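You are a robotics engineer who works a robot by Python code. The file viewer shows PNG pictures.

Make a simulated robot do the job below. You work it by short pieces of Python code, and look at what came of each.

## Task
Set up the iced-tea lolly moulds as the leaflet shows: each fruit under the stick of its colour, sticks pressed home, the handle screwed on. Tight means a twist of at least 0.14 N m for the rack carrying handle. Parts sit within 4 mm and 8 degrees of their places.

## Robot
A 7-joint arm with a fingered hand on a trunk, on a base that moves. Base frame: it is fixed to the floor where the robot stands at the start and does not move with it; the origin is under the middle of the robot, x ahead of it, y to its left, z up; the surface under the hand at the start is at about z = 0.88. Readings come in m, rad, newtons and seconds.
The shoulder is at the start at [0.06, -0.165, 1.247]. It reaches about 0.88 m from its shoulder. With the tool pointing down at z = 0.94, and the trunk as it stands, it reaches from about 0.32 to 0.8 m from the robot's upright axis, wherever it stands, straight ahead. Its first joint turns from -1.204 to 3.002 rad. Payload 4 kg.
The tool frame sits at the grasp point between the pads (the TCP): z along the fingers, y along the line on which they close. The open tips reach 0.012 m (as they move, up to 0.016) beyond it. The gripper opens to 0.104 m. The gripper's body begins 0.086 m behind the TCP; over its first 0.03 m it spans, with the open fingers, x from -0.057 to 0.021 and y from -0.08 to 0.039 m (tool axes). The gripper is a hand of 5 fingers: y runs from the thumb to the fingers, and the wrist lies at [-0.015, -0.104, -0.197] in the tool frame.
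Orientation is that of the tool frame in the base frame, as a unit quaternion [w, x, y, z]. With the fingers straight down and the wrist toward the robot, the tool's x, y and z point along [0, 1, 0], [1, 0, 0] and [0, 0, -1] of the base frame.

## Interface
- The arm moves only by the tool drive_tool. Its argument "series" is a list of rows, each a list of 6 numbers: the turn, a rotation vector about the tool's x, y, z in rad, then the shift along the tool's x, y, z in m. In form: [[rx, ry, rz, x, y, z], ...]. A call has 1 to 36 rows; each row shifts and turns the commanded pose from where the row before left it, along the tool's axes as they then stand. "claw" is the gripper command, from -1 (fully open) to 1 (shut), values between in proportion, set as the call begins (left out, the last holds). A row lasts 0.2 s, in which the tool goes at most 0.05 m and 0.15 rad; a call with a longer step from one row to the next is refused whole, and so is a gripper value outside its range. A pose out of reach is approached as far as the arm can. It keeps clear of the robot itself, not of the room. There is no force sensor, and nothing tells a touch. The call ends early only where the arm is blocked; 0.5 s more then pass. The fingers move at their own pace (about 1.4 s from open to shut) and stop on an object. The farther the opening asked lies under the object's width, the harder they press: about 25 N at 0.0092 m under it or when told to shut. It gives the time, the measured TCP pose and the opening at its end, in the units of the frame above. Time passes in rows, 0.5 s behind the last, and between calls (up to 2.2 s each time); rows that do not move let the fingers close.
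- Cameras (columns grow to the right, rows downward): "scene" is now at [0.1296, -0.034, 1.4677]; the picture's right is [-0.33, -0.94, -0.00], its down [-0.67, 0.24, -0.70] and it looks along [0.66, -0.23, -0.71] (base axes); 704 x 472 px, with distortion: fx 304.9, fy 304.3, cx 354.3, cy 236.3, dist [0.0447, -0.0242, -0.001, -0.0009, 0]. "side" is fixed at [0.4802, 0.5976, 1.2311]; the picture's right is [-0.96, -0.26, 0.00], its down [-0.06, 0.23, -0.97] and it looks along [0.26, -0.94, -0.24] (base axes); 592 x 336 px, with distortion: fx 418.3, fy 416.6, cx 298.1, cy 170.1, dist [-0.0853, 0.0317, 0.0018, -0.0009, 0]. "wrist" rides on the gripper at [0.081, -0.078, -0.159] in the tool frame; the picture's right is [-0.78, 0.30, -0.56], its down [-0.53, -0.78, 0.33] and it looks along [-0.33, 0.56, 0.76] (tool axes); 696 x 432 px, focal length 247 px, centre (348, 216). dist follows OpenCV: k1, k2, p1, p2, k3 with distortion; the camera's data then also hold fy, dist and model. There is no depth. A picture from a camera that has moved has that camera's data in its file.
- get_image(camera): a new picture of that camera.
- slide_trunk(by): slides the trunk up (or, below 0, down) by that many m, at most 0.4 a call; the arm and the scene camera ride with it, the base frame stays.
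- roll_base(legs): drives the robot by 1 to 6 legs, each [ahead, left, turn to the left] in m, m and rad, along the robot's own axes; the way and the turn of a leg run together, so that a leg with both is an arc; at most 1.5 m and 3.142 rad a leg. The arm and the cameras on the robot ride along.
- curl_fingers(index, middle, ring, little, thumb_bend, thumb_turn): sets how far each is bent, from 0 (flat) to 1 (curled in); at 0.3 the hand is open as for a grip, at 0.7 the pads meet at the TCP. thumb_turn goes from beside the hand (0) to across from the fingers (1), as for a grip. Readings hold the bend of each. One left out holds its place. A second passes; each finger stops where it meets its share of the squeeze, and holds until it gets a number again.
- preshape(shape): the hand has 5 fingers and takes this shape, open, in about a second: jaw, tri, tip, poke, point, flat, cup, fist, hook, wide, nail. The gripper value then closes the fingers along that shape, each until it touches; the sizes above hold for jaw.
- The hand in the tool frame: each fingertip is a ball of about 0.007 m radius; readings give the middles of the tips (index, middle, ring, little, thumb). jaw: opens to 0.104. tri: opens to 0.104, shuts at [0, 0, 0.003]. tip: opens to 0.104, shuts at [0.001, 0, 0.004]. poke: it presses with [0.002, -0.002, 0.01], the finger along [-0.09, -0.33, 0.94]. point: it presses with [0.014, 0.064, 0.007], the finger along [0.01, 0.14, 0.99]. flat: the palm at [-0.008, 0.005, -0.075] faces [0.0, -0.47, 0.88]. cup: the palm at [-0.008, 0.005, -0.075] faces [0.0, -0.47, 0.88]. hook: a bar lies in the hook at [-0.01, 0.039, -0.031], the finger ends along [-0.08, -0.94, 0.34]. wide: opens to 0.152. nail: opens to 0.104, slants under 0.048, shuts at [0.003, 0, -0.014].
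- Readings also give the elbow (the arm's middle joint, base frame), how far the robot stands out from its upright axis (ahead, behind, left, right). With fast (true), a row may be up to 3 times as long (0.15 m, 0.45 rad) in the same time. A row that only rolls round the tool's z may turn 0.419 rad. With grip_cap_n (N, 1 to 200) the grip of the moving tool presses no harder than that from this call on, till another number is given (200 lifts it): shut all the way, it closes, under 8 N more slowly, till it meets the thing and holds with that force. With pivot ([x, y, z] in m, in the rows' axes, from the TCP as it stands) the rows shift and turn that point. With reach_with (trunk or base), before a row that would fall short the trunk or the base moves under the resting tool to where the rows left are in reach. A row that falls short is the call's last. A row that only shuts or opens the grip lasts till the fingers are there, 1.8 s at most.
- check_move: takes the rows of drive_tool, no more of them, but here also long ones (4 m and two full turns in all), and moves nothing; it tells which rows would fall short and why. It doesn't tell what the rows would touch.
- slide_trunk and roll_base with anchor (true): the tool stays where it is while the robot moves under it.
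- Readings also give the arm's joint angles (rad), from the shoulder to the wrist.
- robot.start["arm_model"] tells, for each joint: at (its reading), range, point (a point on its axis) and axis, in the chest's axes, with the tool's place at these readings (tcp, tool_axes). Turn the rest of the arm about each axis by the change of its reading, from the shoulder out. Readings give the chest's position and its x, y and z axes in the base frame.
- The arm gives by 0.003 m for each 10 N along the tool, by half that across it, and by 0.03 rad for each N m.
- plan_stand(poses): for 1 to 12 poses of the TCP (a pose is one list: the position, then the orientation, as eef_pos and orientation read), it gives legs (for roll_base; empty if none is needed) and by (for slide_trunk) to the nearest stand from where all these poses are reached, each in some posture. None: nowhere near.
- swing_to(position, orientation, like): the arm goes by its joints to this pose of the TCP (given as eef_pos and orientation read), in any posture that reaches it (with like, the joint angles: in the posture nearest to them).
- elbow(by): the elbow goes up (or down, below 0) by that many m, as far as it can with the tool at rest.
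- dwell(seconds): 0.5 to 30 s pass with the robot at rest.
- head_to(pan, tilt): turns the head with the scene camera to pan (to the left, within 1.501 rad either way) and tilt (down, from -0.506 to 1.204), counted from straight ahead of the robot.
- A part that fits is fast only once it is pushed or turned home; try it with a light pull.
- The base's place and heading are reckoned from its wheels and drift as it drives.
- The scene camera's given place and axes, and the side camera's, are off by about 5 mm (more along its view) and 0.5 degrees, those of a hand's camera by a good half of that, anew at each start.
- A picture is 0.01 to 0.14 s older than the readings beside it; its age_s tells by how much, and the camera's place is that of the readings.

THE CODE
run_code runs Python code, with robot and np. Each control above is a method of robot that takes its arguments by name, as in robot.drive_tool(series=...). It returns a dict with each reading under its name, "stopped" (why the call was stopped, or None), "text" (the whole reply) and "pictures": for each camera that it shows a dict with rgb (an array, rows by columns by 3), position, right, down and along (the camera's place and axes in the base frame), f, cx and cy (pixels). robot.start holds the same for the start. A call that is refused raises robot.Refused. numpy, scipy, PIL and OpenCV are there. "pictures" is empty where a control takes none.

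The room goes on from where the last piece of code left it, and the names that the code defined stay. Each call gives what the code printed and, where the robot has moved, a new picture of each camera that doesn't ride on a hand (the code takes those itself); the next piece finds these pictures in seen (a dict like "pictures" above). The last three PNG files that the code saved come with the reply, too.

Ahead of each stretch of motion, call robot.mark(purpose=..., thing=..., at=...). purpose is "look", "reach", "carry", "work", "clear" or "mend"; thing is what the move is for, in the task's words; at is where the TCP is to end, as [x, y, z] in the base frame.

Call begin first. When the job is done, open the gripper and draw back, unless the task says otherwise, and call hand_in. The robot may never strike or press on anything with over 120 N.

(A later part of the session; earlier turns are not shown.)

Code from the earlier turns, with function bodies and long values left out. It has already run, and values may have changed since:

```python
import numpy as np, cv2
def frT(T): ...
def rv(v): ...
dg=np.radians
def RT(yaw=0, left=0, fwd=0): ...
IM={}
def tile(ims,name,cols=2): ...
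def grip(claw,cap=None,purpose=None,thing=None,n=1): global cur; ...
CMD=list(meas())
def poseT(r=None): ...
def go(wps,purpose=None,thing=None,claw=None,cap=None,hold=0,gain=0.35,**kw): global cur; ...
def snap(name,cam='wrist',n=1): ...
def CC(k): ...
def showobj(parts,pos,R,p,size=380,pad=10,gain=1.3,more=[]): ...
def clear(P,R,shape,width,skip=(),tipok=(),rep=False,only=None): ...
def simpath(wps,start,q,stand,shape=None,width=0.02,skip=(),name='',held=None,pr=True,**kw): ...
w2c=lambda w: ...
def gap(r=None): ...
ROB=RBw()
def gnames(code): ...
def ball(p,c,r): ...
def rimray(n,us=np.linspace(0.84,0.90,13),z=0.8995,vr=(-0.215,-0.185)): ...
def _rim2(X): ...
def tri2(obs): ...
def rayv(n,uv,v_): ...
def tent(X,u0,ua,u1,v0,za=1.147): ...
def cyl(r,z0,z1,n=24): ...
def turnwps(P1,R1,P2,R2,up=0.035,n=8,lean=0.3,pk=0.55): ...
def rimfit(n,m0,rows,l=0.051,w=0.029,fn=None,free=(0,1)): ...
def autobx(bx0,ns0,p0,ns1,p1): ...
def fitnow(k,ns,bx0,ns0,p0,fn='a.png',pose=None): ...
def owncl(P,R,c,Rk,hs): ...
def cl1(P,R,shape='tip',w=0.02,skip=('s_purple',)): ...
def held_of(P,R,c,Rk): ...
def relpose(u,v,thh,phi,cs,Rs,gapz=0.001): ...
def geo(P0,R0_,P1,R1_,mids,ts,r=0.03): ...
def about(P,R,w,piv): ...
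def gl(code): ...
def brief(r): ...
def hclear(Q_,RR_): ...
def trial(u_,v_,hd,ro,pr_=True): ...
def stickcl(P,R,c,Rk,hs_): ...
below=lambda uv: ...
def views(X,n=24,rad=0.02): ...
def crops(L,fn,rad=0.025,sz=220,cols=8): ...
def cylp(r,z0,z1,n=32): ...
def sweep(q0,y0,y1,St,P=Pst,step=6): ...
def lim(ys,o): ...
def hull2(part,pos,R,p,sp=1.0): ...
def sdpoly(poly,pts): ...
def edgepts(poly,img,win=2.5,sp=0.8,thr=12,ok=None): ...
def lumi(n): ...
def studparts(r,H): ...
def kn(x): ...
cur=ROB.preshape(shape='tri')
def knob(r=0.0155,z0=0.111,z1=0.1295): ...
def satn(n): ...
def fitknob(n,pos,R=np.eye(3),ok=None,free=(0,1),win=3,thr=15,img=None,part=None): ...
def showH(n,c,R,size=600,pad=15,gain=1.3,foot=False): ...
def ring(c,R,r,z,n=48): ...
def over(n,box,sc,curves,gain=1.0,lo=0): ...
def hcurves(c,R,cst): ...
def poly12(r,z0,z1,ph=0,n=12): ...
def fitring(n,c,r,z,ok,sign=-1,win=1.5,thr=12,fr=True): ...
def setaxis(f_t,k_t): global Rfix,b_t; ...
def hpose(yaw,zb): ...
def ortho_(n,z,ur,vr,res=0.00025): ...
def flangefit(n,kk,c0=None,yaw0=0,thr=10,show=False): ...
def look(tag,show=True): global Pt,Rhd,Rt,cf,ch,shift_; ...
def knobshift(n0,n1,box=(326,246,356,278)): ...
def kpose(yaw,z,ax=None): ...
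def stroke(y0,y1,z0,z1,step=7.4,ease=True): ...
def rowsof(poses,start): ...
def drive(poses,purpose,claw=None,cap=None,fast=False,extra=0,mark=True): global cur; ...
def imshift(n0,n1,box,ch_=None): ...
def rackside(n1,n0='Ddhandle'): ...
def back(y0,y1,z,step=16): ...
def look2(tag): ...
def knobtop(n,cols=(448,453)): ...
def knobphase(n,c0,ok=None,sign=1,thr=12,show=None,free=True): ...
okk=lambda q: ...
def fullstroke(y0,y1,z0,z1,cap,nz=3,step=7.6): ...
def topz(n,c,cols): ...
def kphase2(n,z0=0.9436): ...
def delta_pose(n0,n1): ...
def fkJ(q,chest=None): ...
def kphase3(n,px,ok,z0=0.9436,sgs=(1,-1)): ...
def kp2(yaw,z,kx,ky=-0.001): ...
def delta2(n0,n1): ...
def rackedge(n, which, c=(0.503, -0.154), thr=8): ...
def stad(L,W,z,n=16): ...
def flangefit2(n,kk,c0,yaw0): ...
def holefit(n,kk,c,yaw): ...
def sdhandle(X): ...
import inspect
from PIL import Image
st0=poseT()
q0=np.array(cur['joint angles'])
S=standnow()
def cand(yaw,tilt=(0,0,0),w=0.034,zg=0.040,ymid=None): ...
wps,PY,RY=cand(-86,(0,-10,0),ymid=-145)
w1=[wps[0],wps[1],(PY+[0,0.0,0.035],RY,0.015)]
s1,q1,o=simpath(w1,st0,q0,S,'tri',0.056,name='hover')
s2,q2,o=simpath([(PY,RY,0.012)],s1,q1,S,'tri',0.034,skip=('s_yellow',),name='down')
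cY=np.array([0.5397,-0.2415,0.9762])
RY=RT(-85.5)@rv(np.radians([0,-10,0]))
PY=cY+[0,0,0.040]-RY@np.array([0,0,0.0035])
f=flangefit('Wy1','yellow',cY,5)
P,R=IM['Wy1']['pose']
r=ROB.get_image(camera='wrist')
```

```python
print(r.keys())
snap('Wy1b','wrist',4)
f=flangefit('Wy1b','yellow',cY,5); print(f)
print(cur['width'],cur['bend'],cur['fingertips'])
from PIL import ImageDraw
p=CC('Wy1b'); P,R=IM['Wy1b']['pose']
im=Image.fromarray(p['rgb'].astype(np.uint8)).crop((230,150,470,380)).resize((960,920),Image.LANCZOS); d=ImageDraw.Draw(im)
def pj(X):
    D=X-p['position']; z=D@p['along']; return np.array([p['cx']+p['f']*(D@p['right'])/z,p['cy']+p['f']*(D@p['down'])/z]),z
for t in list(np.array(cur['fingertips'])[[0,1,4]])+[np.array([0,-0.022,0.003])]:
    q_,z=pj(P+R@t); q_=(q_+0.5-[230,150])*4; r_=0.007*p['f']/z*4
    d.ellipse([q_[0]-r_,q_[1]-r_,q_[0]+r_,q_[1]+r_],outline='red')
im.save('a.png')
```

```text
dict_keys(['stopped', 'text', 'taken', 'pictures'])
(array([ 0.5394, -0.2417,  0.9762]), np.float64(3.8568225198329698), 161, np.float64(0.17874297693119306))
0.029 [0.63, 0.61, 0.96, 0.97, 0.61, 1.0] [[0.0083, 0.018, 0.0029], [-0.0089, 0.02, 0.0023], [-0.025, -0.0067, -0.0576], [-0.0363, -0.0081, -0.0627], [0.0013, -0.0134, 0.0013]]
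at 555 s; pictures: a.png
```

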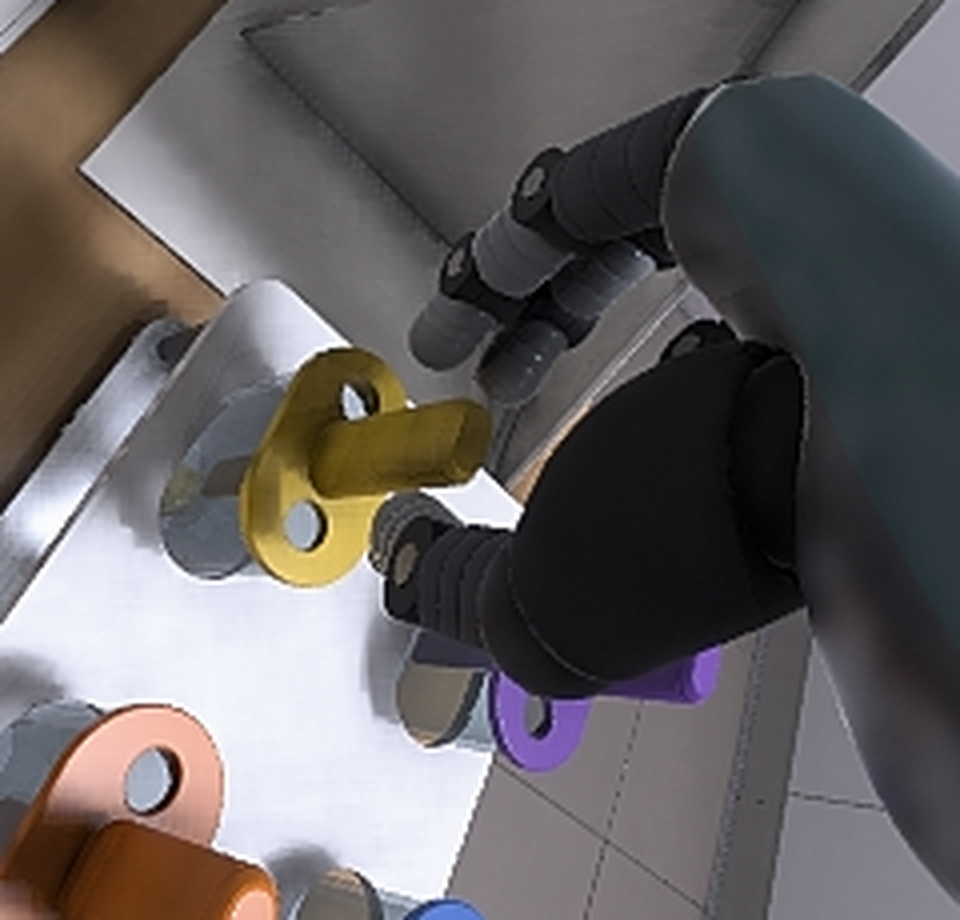

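```python
pp=IM['Wy1b']
print({k:np.round(p[k],4) for k in ['position','right','down','along','f','cx','cy']}, P)
cp=np.array([0.081,-0.078,-0.159]); cr_=np.array([-0.78,0.30,-0.56]); cd=np.array([-0.53,-0.78,0.33]); ca=np.array([-0.33,0.56,0.76])
im=Image.fromarray(p['rgb'].astype(np.uint8)).crop((230,150,470,380)).resize((960,920),Image.LANCZOS); dd=ImageDraw.Draw(im)
for t in list(np.array(cur['fingertips'])[[0,1,4]])+[np.array([0,-0.022,0.003])]:
    D=t-cp; z=D@ca; q_=np.array([348+247*(D@cr_)/z,216+247*(D@cd)/z]); q_=(q_+0.5-[230,150])*4; r_=0.007*247/z*4
    print(q_)
    dd.ellipse([q_[0]-r_,q_[1]-r_,q_[0]+r_,q_[1]+r_],outline=(255,0,0),width=2)
im.save('a.png')
```

```text
{'position': array([ 0.5167, -0.4073,  1.1647]), 'right': array([-0.7277, -0.0535,  0.6838]), 'down': array([-0.2846,  0.9306, -0.23  ]), 'along': array([-0.6241, -0.362 , -0.6924]), 'f': np.float64(246.7), 'cx': np.float64(348.0), 'cy': np.float64(216.0)} [ 0.5405 -0.2411  1.0205]
[448.6204 350.0313]
[517.8539 382.5557]
[429.9245 505.9011]
[415.443  553.3875]
at 555 s; pictures: a.png
```

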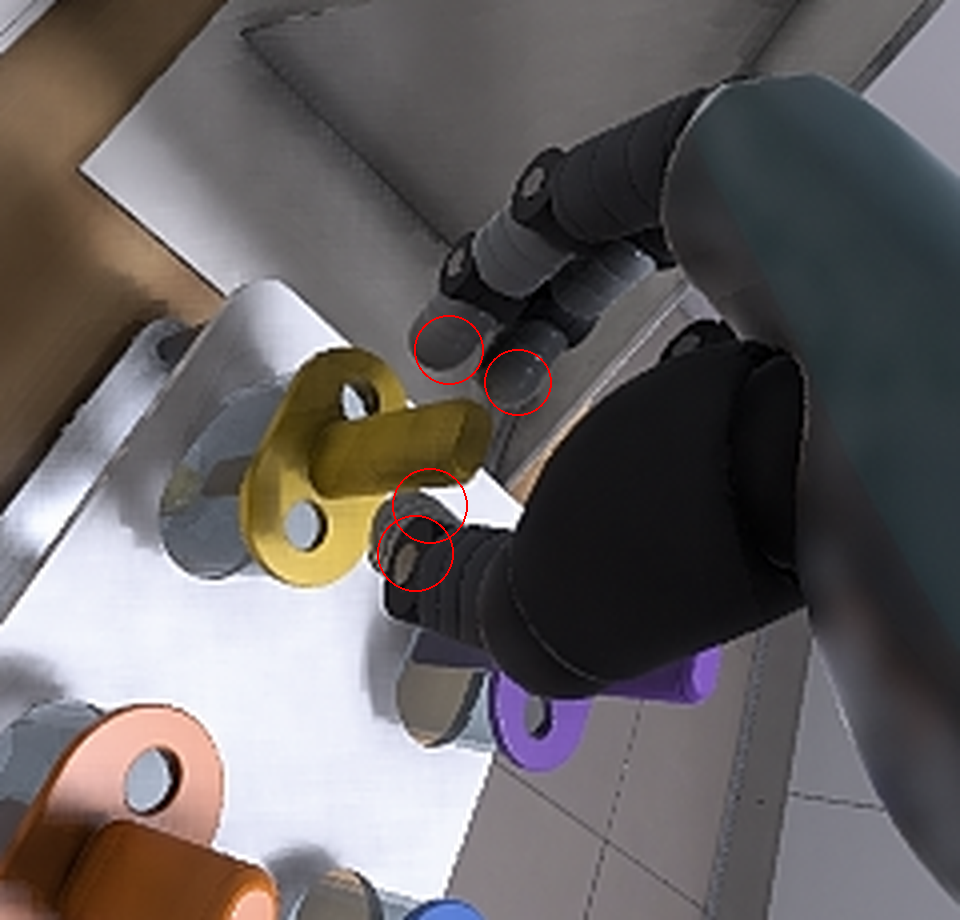

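```python
P0,R0_=CMD[0].copy(),CMD[1].copy()
go([(P0+[-0.0003,-0.0004,-0.0008],R0_,0.004)],'reach','yellow stick',claw=1,cap=9,hold=3,gain=0);print(gap(),(np.array(cur['fingertips'])[[0,1,4]]*1000).round(1))
snap('Wy2','wrist',4)
f=flangefit('Wy2','yellow',cY,4); print(f, flangefit('Wy2','orange',np.array([0.5434,-0.1564,0.9762]),0), flangefit('Wy1b','orange',np.array([0.5434,-0.1564,0.9762]),0))
Image.fromarray(IM['Wy2']['rgb'].astype(np.uint8)).crop((230,150,470,380)).resize((960,920),Image.LANCZOS).save('a.png')
```

```text
t 557.4 stop None P [ 0.5403 -0.2411  1.0212] w 0.0098 q [ 0.37  2.02 -1.1   1.4   1.4  -1.03  1.48]
  err mm [0.3 0.  1.3] deg [0.   0.03 0.04] rows 4  eef-cam [-0.4  1.2  1.3]
0.0093 [[  9.2  11.9   4.1]
 [ -8.5  11.    4.1]
 [ -0.6 -11.7   2.5]]
(array([ 0.5393, -0.2427,  0.9762]), np.float64(5.604790871810828), 159, np.float64(0.23710735254527843)) (array([ 0.5422, -0.1551,  0.9762]), np.float64(0.9454350689293886), 260, np.float64(0.2789823212046062)) (array([ 0.5421, -0.1554,  0.9762]), np.float64(0.7087042220375569), 258, np.float64(0.27070584282063204))
at 557 s; pictures: scene, side, a.png
```

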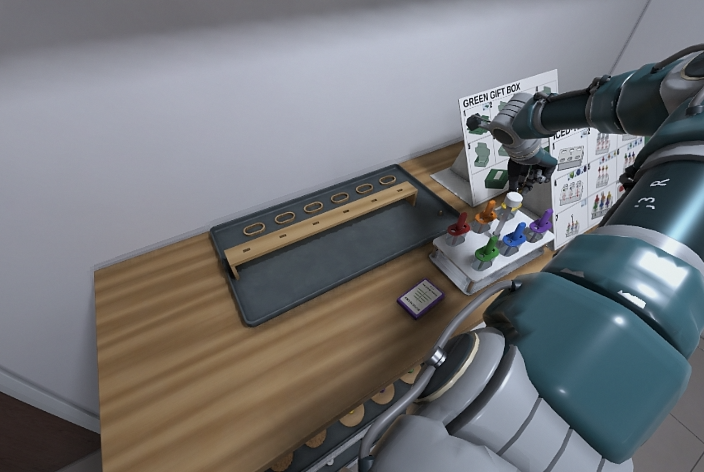

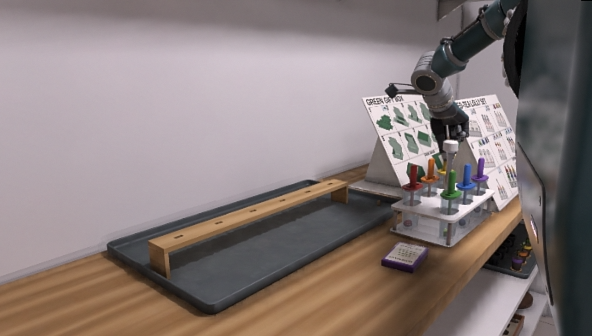

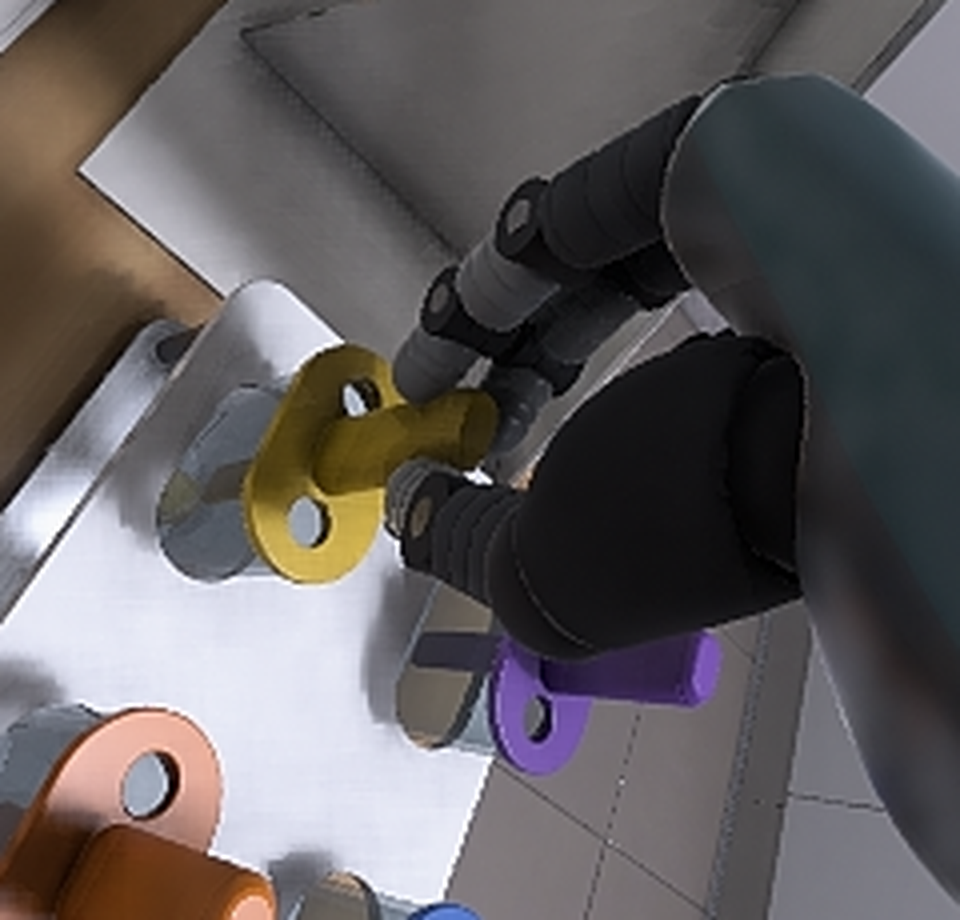

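```python
P1,R1=CMD[0].copy(),CMD[1].copy()
piv=np.array([0.5394,-0.2440,1.016]); Qz=rv([0,0,dg(-7.0)])
Pn=piv+Qz@(P1-piv)+np.array([0,0.0023,-0.0005])
go([(Pn,Qz@R1)],'work','yellow stick',w=0.05,gain=0);print(gap(),(np.array(cur['fingertips'])[[0,1,4]]*1000).round(1))
snap('Wy3','wrist',4)
f=flangefit('Wy3','yellow',cY,0); print(f, flangefit('Wy3','orange',np.array([0.5434,-0.1564,0.9762]),0),rackedge('Wy3',1))
Image.fromarray(IM['Wy3']['rgb'].astype(np.uint8)).crop((230,150,470,380)).resize((960,920),Image.LANCZOS).save('a.png')
```

```text
t 558.7 stop None P [ 0.5407 -0.2402  1.0215] w 0.0106 q [ 0.32  2.   -1.04  1.36  1.43 -1.11  1.56]
  err mm [ 0.  -0.7  2.3] deg [-0.07 -0.28 -0.1 ] rows 4  eef-cam [0.7 0.  0.9]
0.0089 [[  9.2  11.9   4.1]
 [ -8.5  11.    4.1]
 [ -0.2 -11.3   2.7]]
(array([ 0.5395, -0.2413,  0.9762]), np.float64(-2.225488896215853), 160, np.float64(0.18570740936063873)) (array([ 0.5424, -0.1557,  0.9762]), np.float64(0.7640923753679997), 249, np.float64(0.2949307494500344)) (np.float64(0.572017605451133), np.float64(-0.7737024667293326), np.float64(1.0529266073175947))
at 559 s; pictures: scene, side, a.png
```

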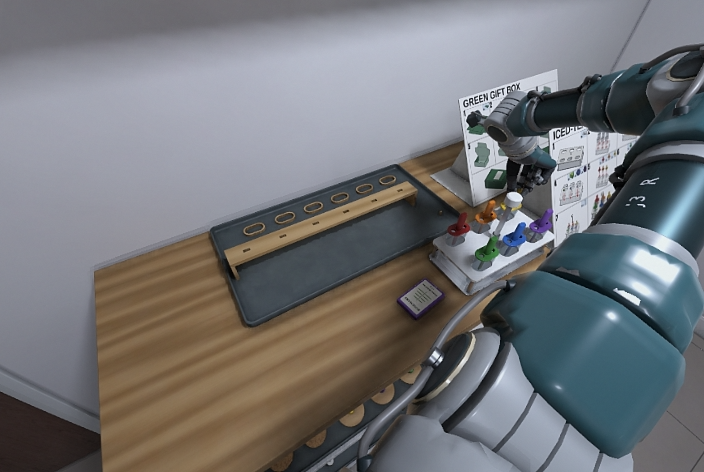

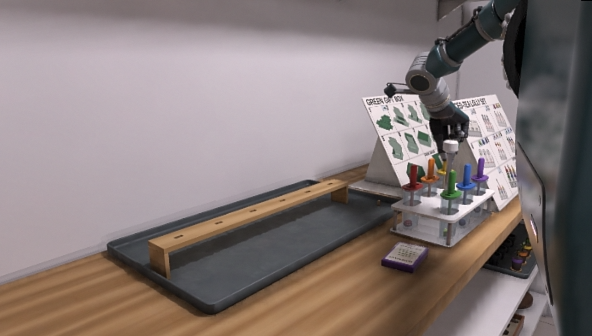

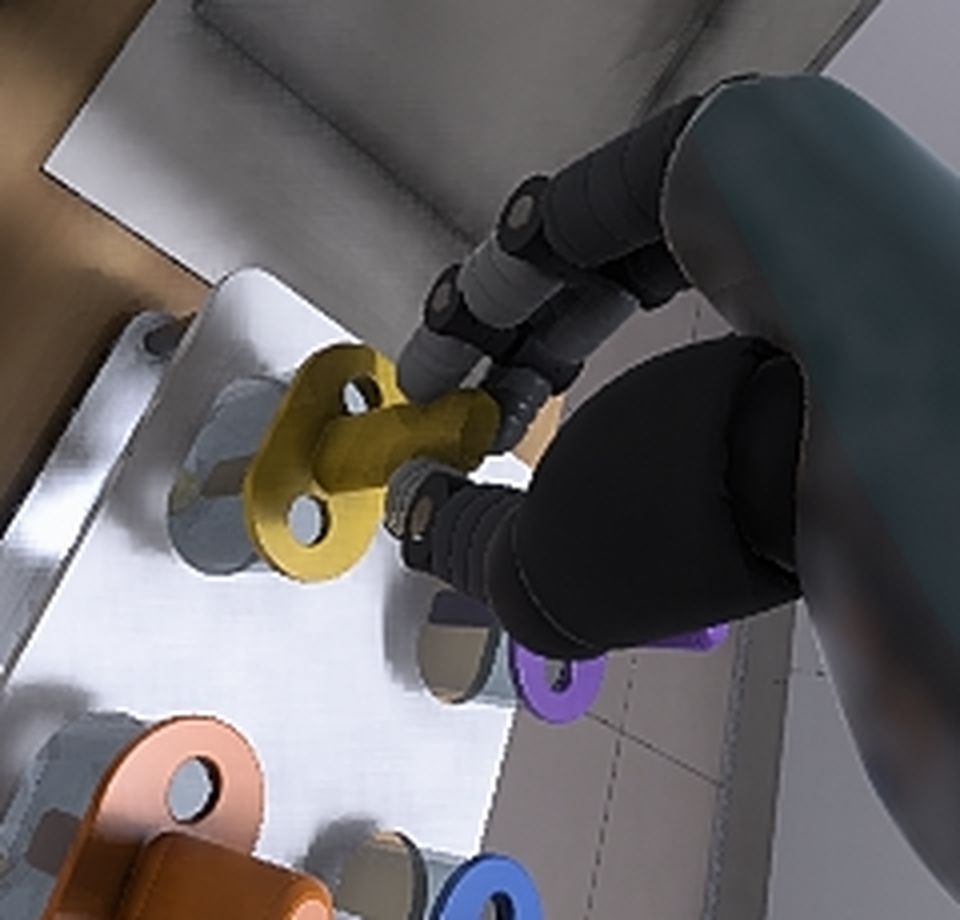

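```python
grip(w2c(0.034),purpose='clear',thing='yellow stick')
snap('Wy4','wrist',6); snap('Dy4','side',6); snap('Sy4','scene',6)
f=flangefit('Wy4','yellow',cY,0); print(f, flangefit('Wy4','orange',np.array([0.5434,-0.1564,0.9762]),0),rackedge('Wy4',1))
a=Image.fromarray(IM['Wy4']['rgb'].astype(np.uint8)).crop((250,200,400,340)).resize((750,700),Image.LANCZOS)
b=Image.fromarray(IM['Wy1b']['rgb'].astype(np.uint8)).crop((250,200,400,340)).resize((750,700),Image.LANCZOS)
tile([b,a],'a.png')
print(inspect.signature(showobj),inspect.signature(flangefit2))
```

```text
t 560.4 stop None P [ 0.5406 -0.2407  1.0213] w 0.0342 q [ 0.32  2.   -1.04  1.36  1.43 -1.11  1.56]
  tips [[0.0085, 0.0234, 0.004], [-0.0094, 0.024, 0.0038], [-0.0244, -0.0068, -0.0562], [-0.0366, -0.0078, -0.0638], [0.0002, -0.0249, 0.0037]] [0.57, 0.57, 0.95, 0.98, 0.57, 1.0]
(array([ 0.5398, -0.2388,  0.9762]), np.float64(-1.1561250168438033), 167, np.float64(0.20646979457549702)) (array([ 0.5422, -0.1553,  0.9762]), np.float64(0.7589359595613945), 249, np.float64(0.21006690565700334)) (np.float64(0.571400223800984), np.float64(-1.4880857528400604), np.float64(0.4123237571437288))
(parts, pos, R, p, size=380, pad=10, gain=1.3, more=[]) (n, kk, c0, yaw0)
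at 560 s; pictures: scene, side, a.png
```

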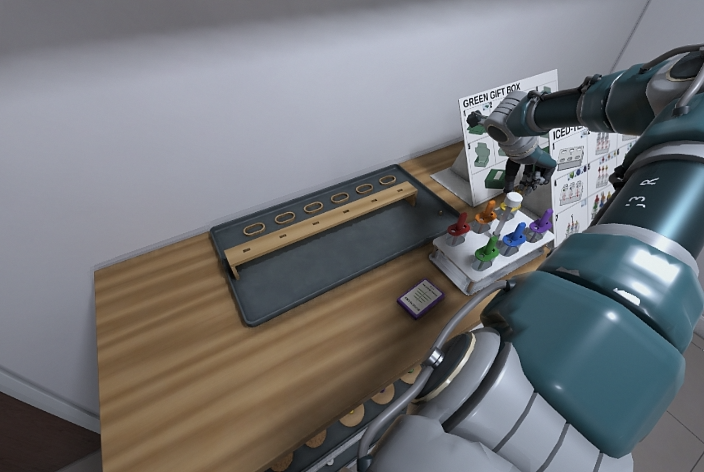

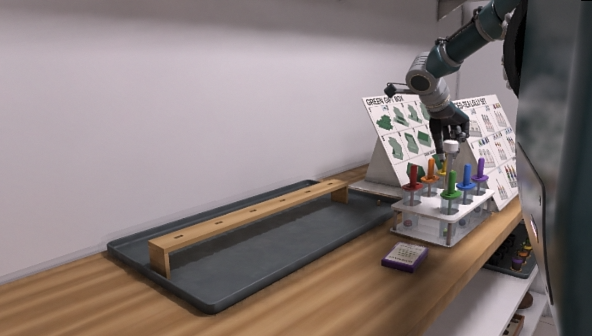

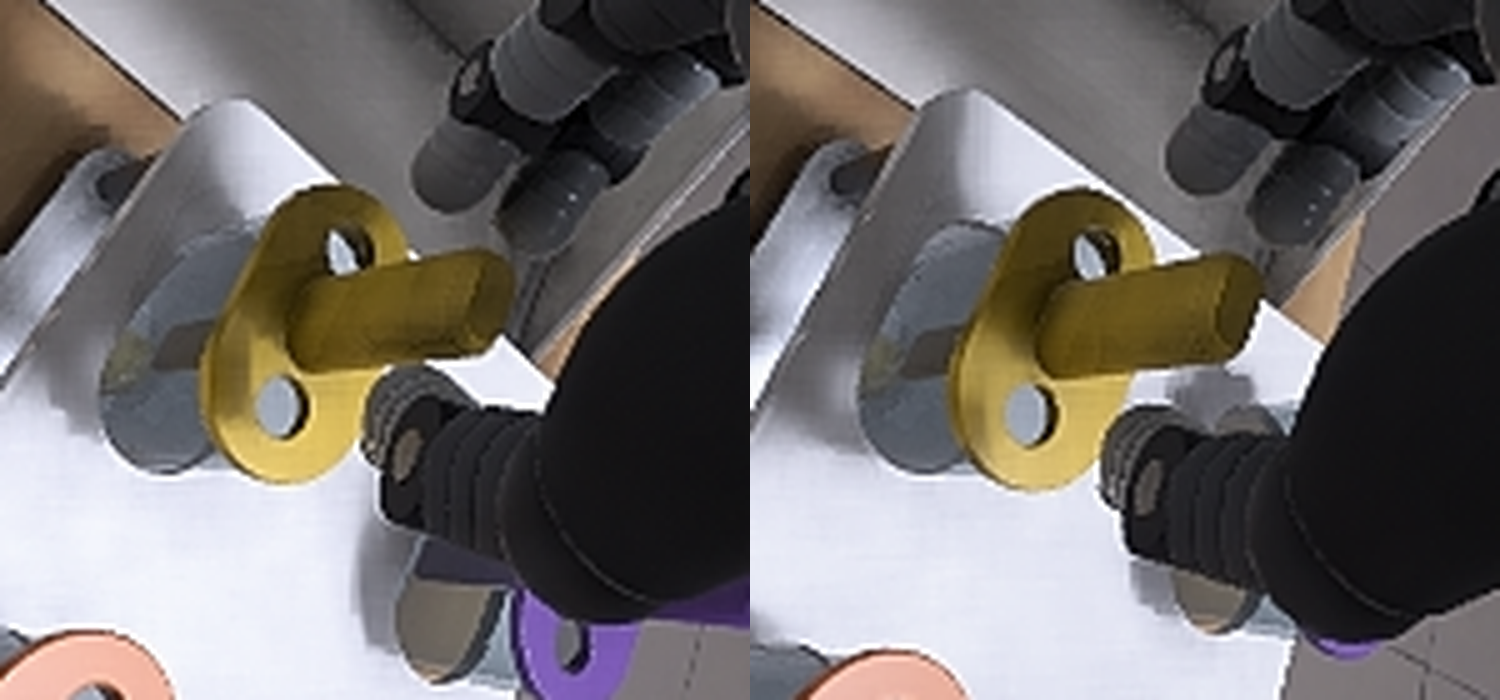

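```python
st0=poseT(); q0=np.array(cur['joint angles']); P0,R0_=st0
wA_=[(P0+[0,0.001,0.045],R0_,0.02),(np.array([0.532,-0.222,1.115]),R0_)]
sA,qA,o=simpath(wA_,st0,q0,S,'tri',0.036,skip=('s_yellow',),name='up')
for Pe,Re in [((0.45,-0.13,1.17),RT(-90)),((0.43,-0.15,1.17),RT(-85)),((0.42,-0.16,1.17),RT(-75,0,10)),((0.42,-0.14,1.16),RT(-90)@rv(np.radians([0,-15,0]))),((0.40,-0.16,1.17),R0_)]:
    simpath([(np.array(Pe),Re)],sA,qA,S,'tri',0.104,name=str(Pe))
    simpath([(np.array(Pe),Re)],sA,qA,S,'tri',0.06,name='  0.06')
print(clear(*sA,'tri',0.036,rep=True),clear(*sA,'tri',0.104,rep=True))
```

```text
up         rows 5 ikerr 0.0mm jm 0.43 arm 0.121 body 0.157 dq 0.07 q [ 0.36  2.14 -0.97  1.42  1.51 -1.23  1.47] E [0.28 0.   1.42] {'leaflet': 17.9, 'cups': 30.6, 's_orange': 31.8}
(0.45, -0.13, 1.17) rows 4 ikerr 7.8mm jm 0.02 arm 0.213 body 0.105 dq 0.20 q [ 0.64  2.55 -1.12  1.99  1.51 -1.12  1.65] E [0.15 0.05 1.48] {'leaflet': 24.1, 'handle': 34.5, 's_orange': 82.5}
  0.06     rows 4 ikerr 7.8mm jm 0.02 arm 0.213 body 0.105 dq 0.20 q [ 0.64  2.55 -1.12  1.99  1.51 -1.12  1.65] E [0.15 0.05 1.48] {'handle': 37.5, 'leaflet': 41.0, 's_yellow': 80.0}
(0.43, -0.15, 1.17) rows 5 ikerr 29.4mm jm 0.02 arm 0.211 body 0.105 dq 0.15 q [ 0.74  2.55 -1.2   1.97  1.49 -1.06  1.49] E [0.13 0.05 1.46] {'leaflet': 21.8, 'handle': 33.9, 's_orange': 81.8}
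  0.06     rows 5 ikerr 29.4mm jm 0.02 arm 0.211 body 0.105 dq 0.15 q [ 0.74  2.55 -1.2   1.97  1.49 -1.06  1.49] E [0.13 0.05 1.46] {'handle': 37.6, 'leaflet': 38.8, 's_yellow': 79.4}
(0.42, -0.16, 1.17) rows 5 ikerr 75.3mm jm 0.02 arm 0.216 body 0.106 dq 0.19 q [ 0.88  2.55 -1.28  2.1   1.19 -0.97  1.49] E [0.1  0.04 1.43] {'leaflet': 21.5, 'handle': 33.3, 's_orange': 81.5}
  0.06     rows 5 ikerr 75.3mm jm 0.02 arm 0.216 body 0.106 dq 0.19 q [ 0.88  2.55 -1.28  2.1   1.19 -0.97  1.49] E [0.1  0.04 1.43] {'handle': 37.0, 'leaflet': 38.6, 's_yellow': 79.7}
(0.42, -0.14, 1.16) rows 5 ikerr 0.0mm jm 0.05 arm 0.206 body 0.109 dq 0.14 q [ 0.52  2.52 -1.11  1.93  1.55 -1.24  1.51] E [0.18 0.06 1.49] {'leaflet': 22.4, 'handle': 33.4, 's_orange': 81.3}
  0.06     rows 5 ikerr 0.0mm jm 0.05 arm 0.206 body 0.109 dq 0.14 q [ 0.52  2.52 -1.11  1.93  1.55 -1.24  1.51] E [0.18 0.06 1.49] {'handle': 36.4, 'leaflet': 39.2, 's_yellow': 78.9}
(0.4, -0.16, 1.17) rows 5 ikerr 14.7mm jm 0.02 arm 0.209 body 0.105 dq 0.14 q [ 0.62  2.55 -1.19  1.91  1.54 -1.2   1.49] E [0.15 0.06 1.48] {'leaflet': 22.1, 'handle': 33.7, 's_orange': 81.8}
  0.06     rows 5 ikerr 14.7mm jm 0.02 arm 0.209 body 0.105 dq 0.14 q [ 0.62  2.55 -1.19  1.91  1.54 -1.2   1.49] E [0.15 0.06 1.48] {'handle': 37.3, 'leaflet': 38.8, 's_yellow': 79.4}
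{'leaflet': np.float64(38.1), 'handle': np.float64(43.9), 's_yellow': np.float64(76.8), 's_orange': np.float64(84.9), 's_purple': np.float64(98.9)} {'leaflet': np.float64(17.4), 'handle': np.float64(33.4), 's_orange': np.float64(79.1), 's_yellow': np.float64(82.4), 's_purple': np.float64(104.0)}
at 560 s; pictures: none, as the robot has not moved
```

```python
for Pe,Re in [((0.52,-0.06,1.16),RT(-90)@rv(np.radians([0,-20,0]))),((0.55,-0.02,1.15),RT(-90)@rv(np.radians([0,-25,0]))),((0.48,-0.08,1.17),RT(-100)@rv(np.radians([0,-30,0]))),((0.46,-0.12,1.17),RT(-100)@rv(np.radians([0,-30,0]))),((0.46,-0.12,1.18),RT(-90)@rv(np.radians([0,-40,0]))),((0.46,-0.12,1.17),RT(-110)@rv(np.radians([0,-20,0]))),((0.46,-0.12,1.17),RT(-100)@rv(np.radians([15,-25,0]))),((0.46,-0.12,1.17),RT(-100)@rv(np.radians([-15,-25,0])))]:
    s_,q_,o=simpath([(np.array(Pe),Re)],sA,qA,S,'tri',0.104,name=str(Pe))
    print('    end',clear(*s_,'tri',0.104,rep=True))
```

```text
(0.52, -0.06, 1.16) rows 5 ikerr 0.0mm jm 0.26 arm 0.174 body 0.136 dq 0.12 q [ 0.25  2.31 -0.67  1.85  1.62 -1.55  1.68] E [0.28 0.04 1.47] {'leaflet': 24.2, 'handle': 34.6, 's_orange': 81.0}
    end {'handle': np.float64(75.9), 'shelf': np.float64(102.8), 's_orange': np.float64(124.2), 's_red': np.float64(127.6), 's_blue': np.float64(136.9)}
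(0.55, -0.02, 1.15) rows 6 ikerr 0.0mm jm 0.31 arm 0.129 body 0.146 dq 0.13 q [ 0.05  2.22 -0.43  1.79  1.64 -1.7   1.73] E [0.33 0.04 1.46] {'leaflet': 23.8, 'handle': 34.3, 's_orange': 80.3}
    end {'shelf': np.float64(86.7), 'handle': np.float64(94.5), 's_red': np.float64(110.0), 's_orange': np.float64(128.5), 's_green': np.float64(136.4)}
(0.48, -0.08, 1.17) rows 5 ikerr 0.0mm jm 0.26 arm 0.165 body 0.137 dq 0.12 q [ 0.19  2.3  -0.71  1.73  1.71 -1.7   1.61] E [0.29 0.04 1.47] {'leaflet': 24.0, 'handle': 34.6, 's_orange': 81.6}
    end {'handle': np.float64(81.8), 'shelf': np.float64(118.7), 's_blue': np.float64(130.0), 's_green': np.float64(141.5), 's_orange': np.float64(143.5)}
(0.46, -0.12, 1.17) rows 5 ikerr 0.0mm jm 0.25 arm 0.184 body 0.136 dq 0.10 q [ 0.25  2.32 -0.83  1.68  1.67 -1.63  1.51] E [0.28 0.04 1.47] {'leaflet': 22.7, 'handle': 34.4, 's_orange': 81.6}
    end {'handle': np.float64(88.3), 's_blue': np.float64(130.6), 'shelf': np.float64(134.1), 's_green': np.float64(134.4), 's_purple': np.float64(138.3)}
(0.46, -0.12, 1.18) rows 6 ikerr 0.0mm jm 0.25 arm 0.172 body 0.135 dq 0.09 q [ 0.17  2.32 -0.78  1.69  1.61 -1.65  1.33] E [0.29 0.04 1.48] {'leaflet': 21.6, 'handle': 34.3, 's_orange': 81.4}
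    end {'handle': np.float64(94.1), 'shelf': np.float64(129.2), 's_blue': np.float64(139.7), 's_green': np.float64(144.7), 's_purple': np.float64(147.1)}
(0.46, -0.12, 1.17) rows 5 ikerr 0.0mm jm 0.22 arm 0.194 body 0.133 dq 0.10 q [ 0.32  2.34 -0.88  1.69  1.72 -1.6   1.71] E [0.26 0.04 1.48] {'leaflet': 22.8, 'handle': 34.6, 's_orange': 81.6}
    end {'handle': np.float64(92.5), 'shelf': np.float64(130.1), 's_blue': np.float64(131.9), 's_green': np.float64(134.6), 's_purple': np.float64(140.1)}
(0.46, -0.12, 1.17) rows 5 ikerr 0.0mm jm 0.28 arm 0.194 body 0.140 dq 0.10 q [ 0.39  2.29 -0.9   1.54  1.84 -1.62  1.36] E [0.25 0.02 1.46] {'leaflet': 22.7, 'handle': 35.0, 's_orange': 82.3}
    end {'handle': np.float64(75.5), 's_blue': np.float64(116.1), 's_purple': np.float64(126.7), 'shelf': np.float64(129.0), 's_orange': np.float64(142.4)}
(0.46, -0.12, 1.17) rows 5 ikerr 0.0mm jm 0.18 arm 0.194 body 0.127 dq 0.13 q [ 0.19  2.38 -0.83  1.88  1.49 -1.57  1.79] E [0.28 0.05 1.49] {'leaflet': 22.8, 'handle': 33.8, 's_orange': 81.0}
    end {'handle': np.float64(101.6), 's_green': np.float64(119.3), 's_red': np.float64(140.9), 's_blue': np.float64(142.8), 'shelf': np.float64(149.4)}
at 560 s; pictures: none, as the robot has not moved
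```

```python
go(wA_,'clear','yellow stick')
snap('Wz0','wrist',6); snap('Dz0','side',6); snap('Sz0','scene',6)
C0={'red':(0.5475,-0.0715),'orange':(0.543,-0.156),'yellow':(0.540,-0.240),'green':(0.463,-0.069),'blue':(0.460,-0.153),'purple':(0.457,-0.239)}
for k in C0:
    try: print(k,flangefit('Wz0',k,np.r_[C0[k],0.9762],-1.5))
    except Exception as e: print(k,e)
print(rackedge('Wz0',1),rackedge('Wz0',-1))
Image.fromarray(IM['Wz0']['rgb'].astype(np.uint8)).resize((1392,864),Image.LANCZOS).save('a.png')
Image.fromarray(IM['Dz0']['rgb'].astype(np.uint8)).crop((370,120,530,270)).resize((1120,1050),Image.LANCZOS).save('b.png')
```

```text
t 561.8 stop None P [ 0.5325 -0.2228  1.1176] w 0.0343 q [ 0.38  2.17 -0.96  1.44  1.51 -1.25  1.46]
  err mm [-0.1 -0.2  2.7] deg [-0.16 -0.37  0.08] rows 5  eef-cam [ 1.3 -1.2 -0.2]
red (array([ 0.5478, -0.0713,  0.9762]), np.float64(-5.488125423883482), 125, np.float64(0.19371641021000896))
orange (array([ 0.544 , -0.1557,  0.9762]), np.float64(1.138503860744227), 173, np.float64(0.23830381174778761))
yellow (array([ 0.5414, -0.2393,  0.9762]), np.float64(-1.8209127547044868), 131, np.float64(0.1896292185112753))
green (array([ 0.4616, -0.0685,  0.9762]), np.float64(3.9436894598050736), 59, np.float64(0.1531094791730362))
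blue (array([ 0.4598, -0.1523,  0.9762]), np.float64(-3.5775590163126565), 101, np.float64(0.21233304262800043))
purple (array([ 0.4567, -0.2393,  0.9762]), np.float64(1.3615317998999417), 86, np.float64(0.24395328229135077))
(np.float64(0.5725504185521302), np.float64(-1.5493713752996612), np.float64(0.16635279386223445)) (np.float64(0.43374217156289213), np.float64(-1.5393796701558502), np.float64(0.2621075124368544))
at 562 s; pictures: scene, side, a.png, b.png
```

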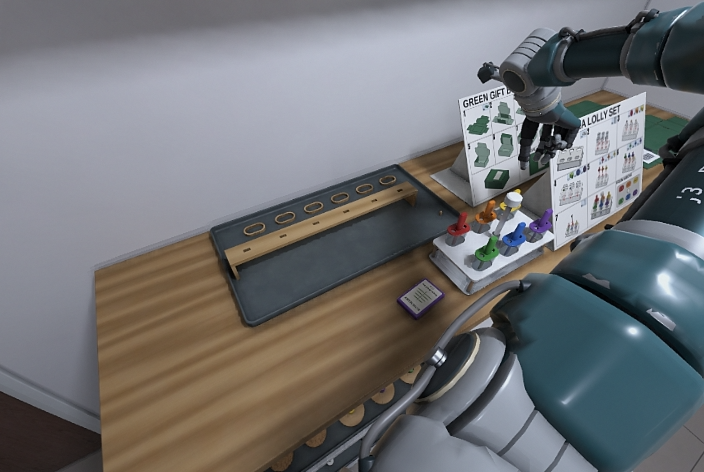

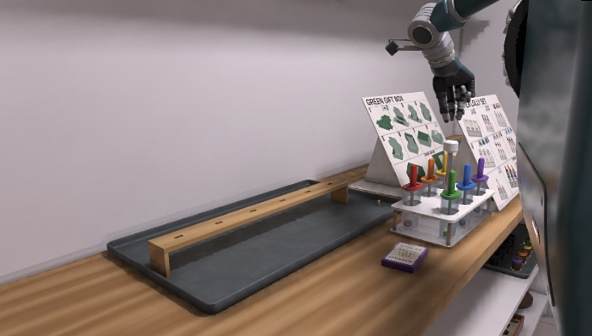

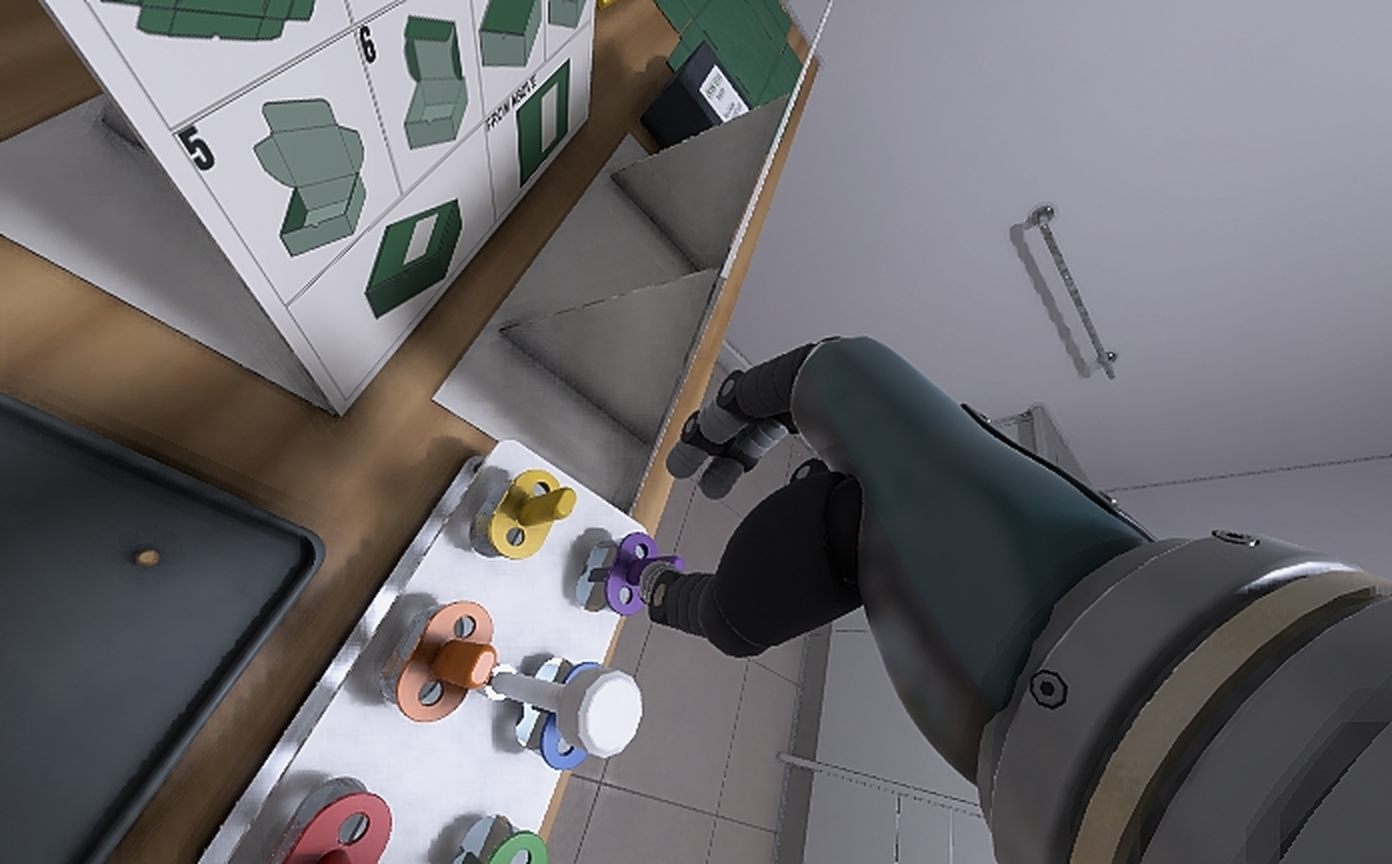

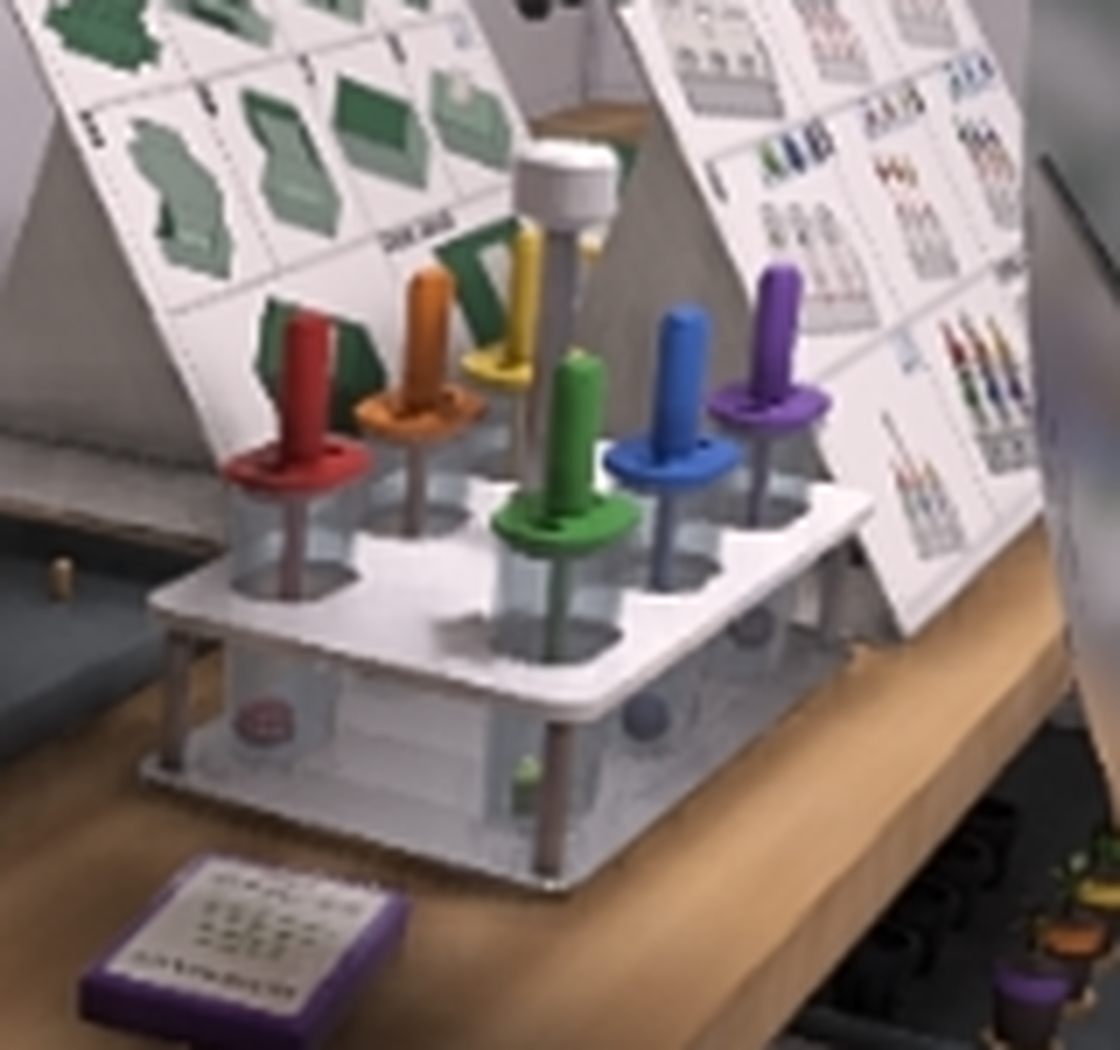

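```python
def cropz(n,box,s=20): return Image.fromarray(np.clip(IM[n]['rgb'],0,255).astype(np.uint8)).crop(box).resize(((box[2]-box[0])*s,(box[3]-box[1])*s),Image.BICUBIC)
box=(430,146,460,186)
tile([cropz('Dy0',box),cropz('Dz0',box)],'a.png')
for n in ['Dy0','Dz0']:
    a=IM[n]['rgb'].astype(float); y=np.clip(0.5*(a[...,0]+a[...,1])-a[...,2]-45,0,None)
    sub=y[166:180,435:446]; rr=np.arange(166,180)[:,None]; print(n,'flange row',(sub*rr).sum()/sub.sum(),sub.sum(1).round(0))
    sub=y[149:160,442:448]; print('   top',sub.sum(1).round(0))
p=CC('Dz0'); print('mm per px',np.linalg.norm(p['position']-frT(cY))/418*1000)
```

```text
Dy0 flange row 171.47559709241952 [ 52.  54.  69. 140. 256. 372. 410. 324. 143.   2.  21.  44.  31.   7.]
   top [  0.   0.   0.   0.  34.  90. 106.  98.  94.  92.  92.]
Dz0 flange row 171.3742272943414 [ 98.  96. 103. 122. 221. 358. 436. 371. 178.  10.  22.  44.  34.   8.]
   top [  0.   0.   0.   0.  58. 126. 145. 136. 129. 127. 125.]
mm per px 2.5746665701027527
at 562 s; pictures: a.png
```

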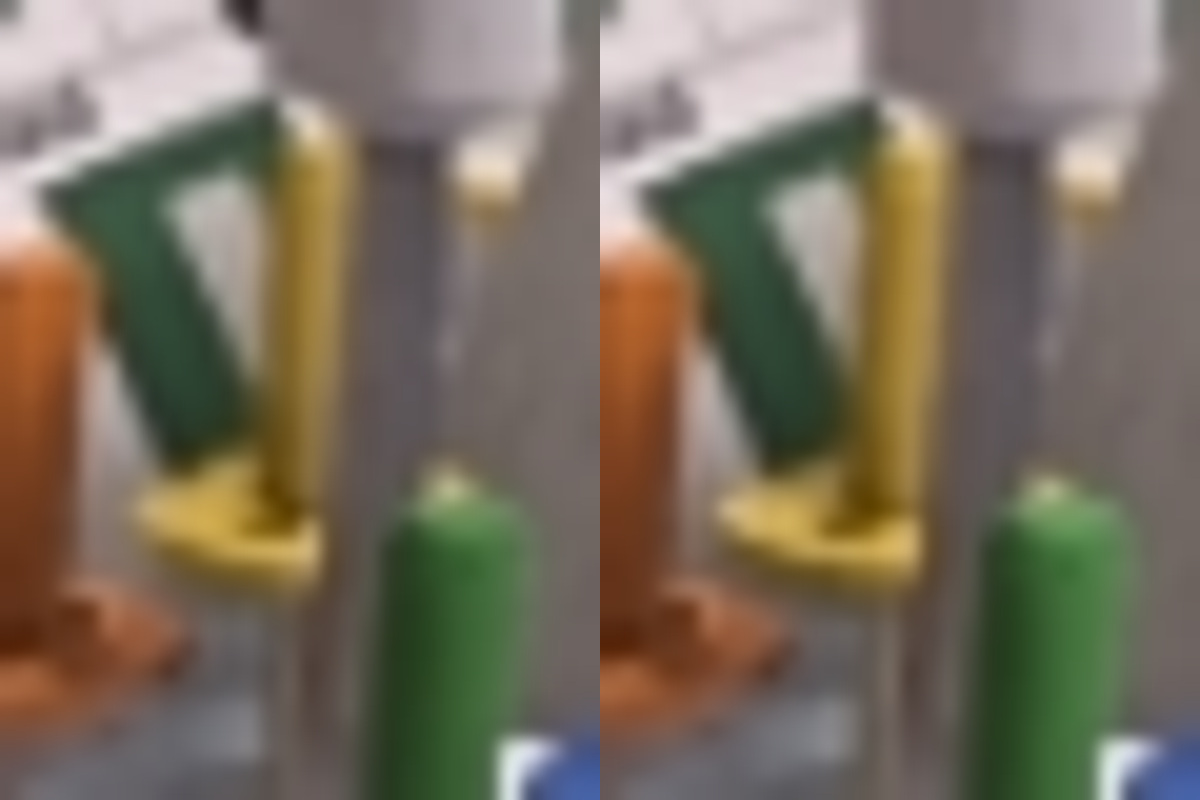

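```python
wE=[(np.array([0.46,-0.105,1.17]),RT(-100)@rv(np.radians([0,-28,0])))]
s_,q_,o=simpath(wE,poseT(),np.array(cur['joint angles']),S,'tri',0.104,name='back')
assert o[:,8].min()>0.15 and o[:,9].min()>0.05
go(wE,'clear','lolly rack',claw=-1,cap=200)
snap('Wz1','wrist',6); snap('Dz1','side',6); snap('Sz1','scene',6)
for k in C0:
    try: print(k,flangefit('Wz1',k,np.r_[C0[k],0.9762],-1.5))
    except Exception as e: print(k,e)
Image.fromarray(IM['Wz1']['rgb'].astype(np.uint8)).resize((1392,864),Image.LANCZOS).save('a.png')
cropz('Sz1',(410,80,660,310),5).save('b.png')
```

```text
back       rows 5 ikerr 0.0mm jm 0.23 arm 0.191 body 0.134 dq 0.10 q [ 0.28  2.34 -0.83  1.74  1.68 -1.63  1.57] E [0.27 0.04 1.48] {'leaflet': 23.4, 'handle': 35.2, 's_orange': 82.5}
t 563.2 stop None P [ 0.459  -0.1056  1.1694] w 0.0973 q [ 0.27  2.37 -0.81  1.74  1.69 -1.64  1.56]
  err mm [-0.9 -0.5  0.2] deg [-0.14  0.18  0.01] rows 5  eef-cam [-0.3 -0.3 -1.6]
red (array([ 0.5469, -0.0705,  0.9762]), np.float64(-4.961593149006019), 232, np.float64(0.19451812382999706))
orange (array([ 0.543 , -0.1555,  0.9762]), np.float64(1.911946271106718), 167, np.float64(0.2397590480411093))
yellow (array([ 0.5402, -0.2395,  0.9762]), np.float64(-0.9662367408848795), 137, np.float64(0.18601826645148))
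green (array([ 0.462 , -0.0681,  0.9762]), np.float64(-0.6866195615059633), 134, np.float64(0.22485105293228216))
blue (array([ 0.4591, -0.1512,  0.9762]), np.float64(-2.2785788682254755), 74, np.float64(0.15660632913770062))
purple (array([ 0.4561, -0.2398,  0.9762]), np.float64(2.8954827993790437), 68, np.float64(0.17222673400945243))
at 564 s; pictures: scene, side, a.png, b.png
```

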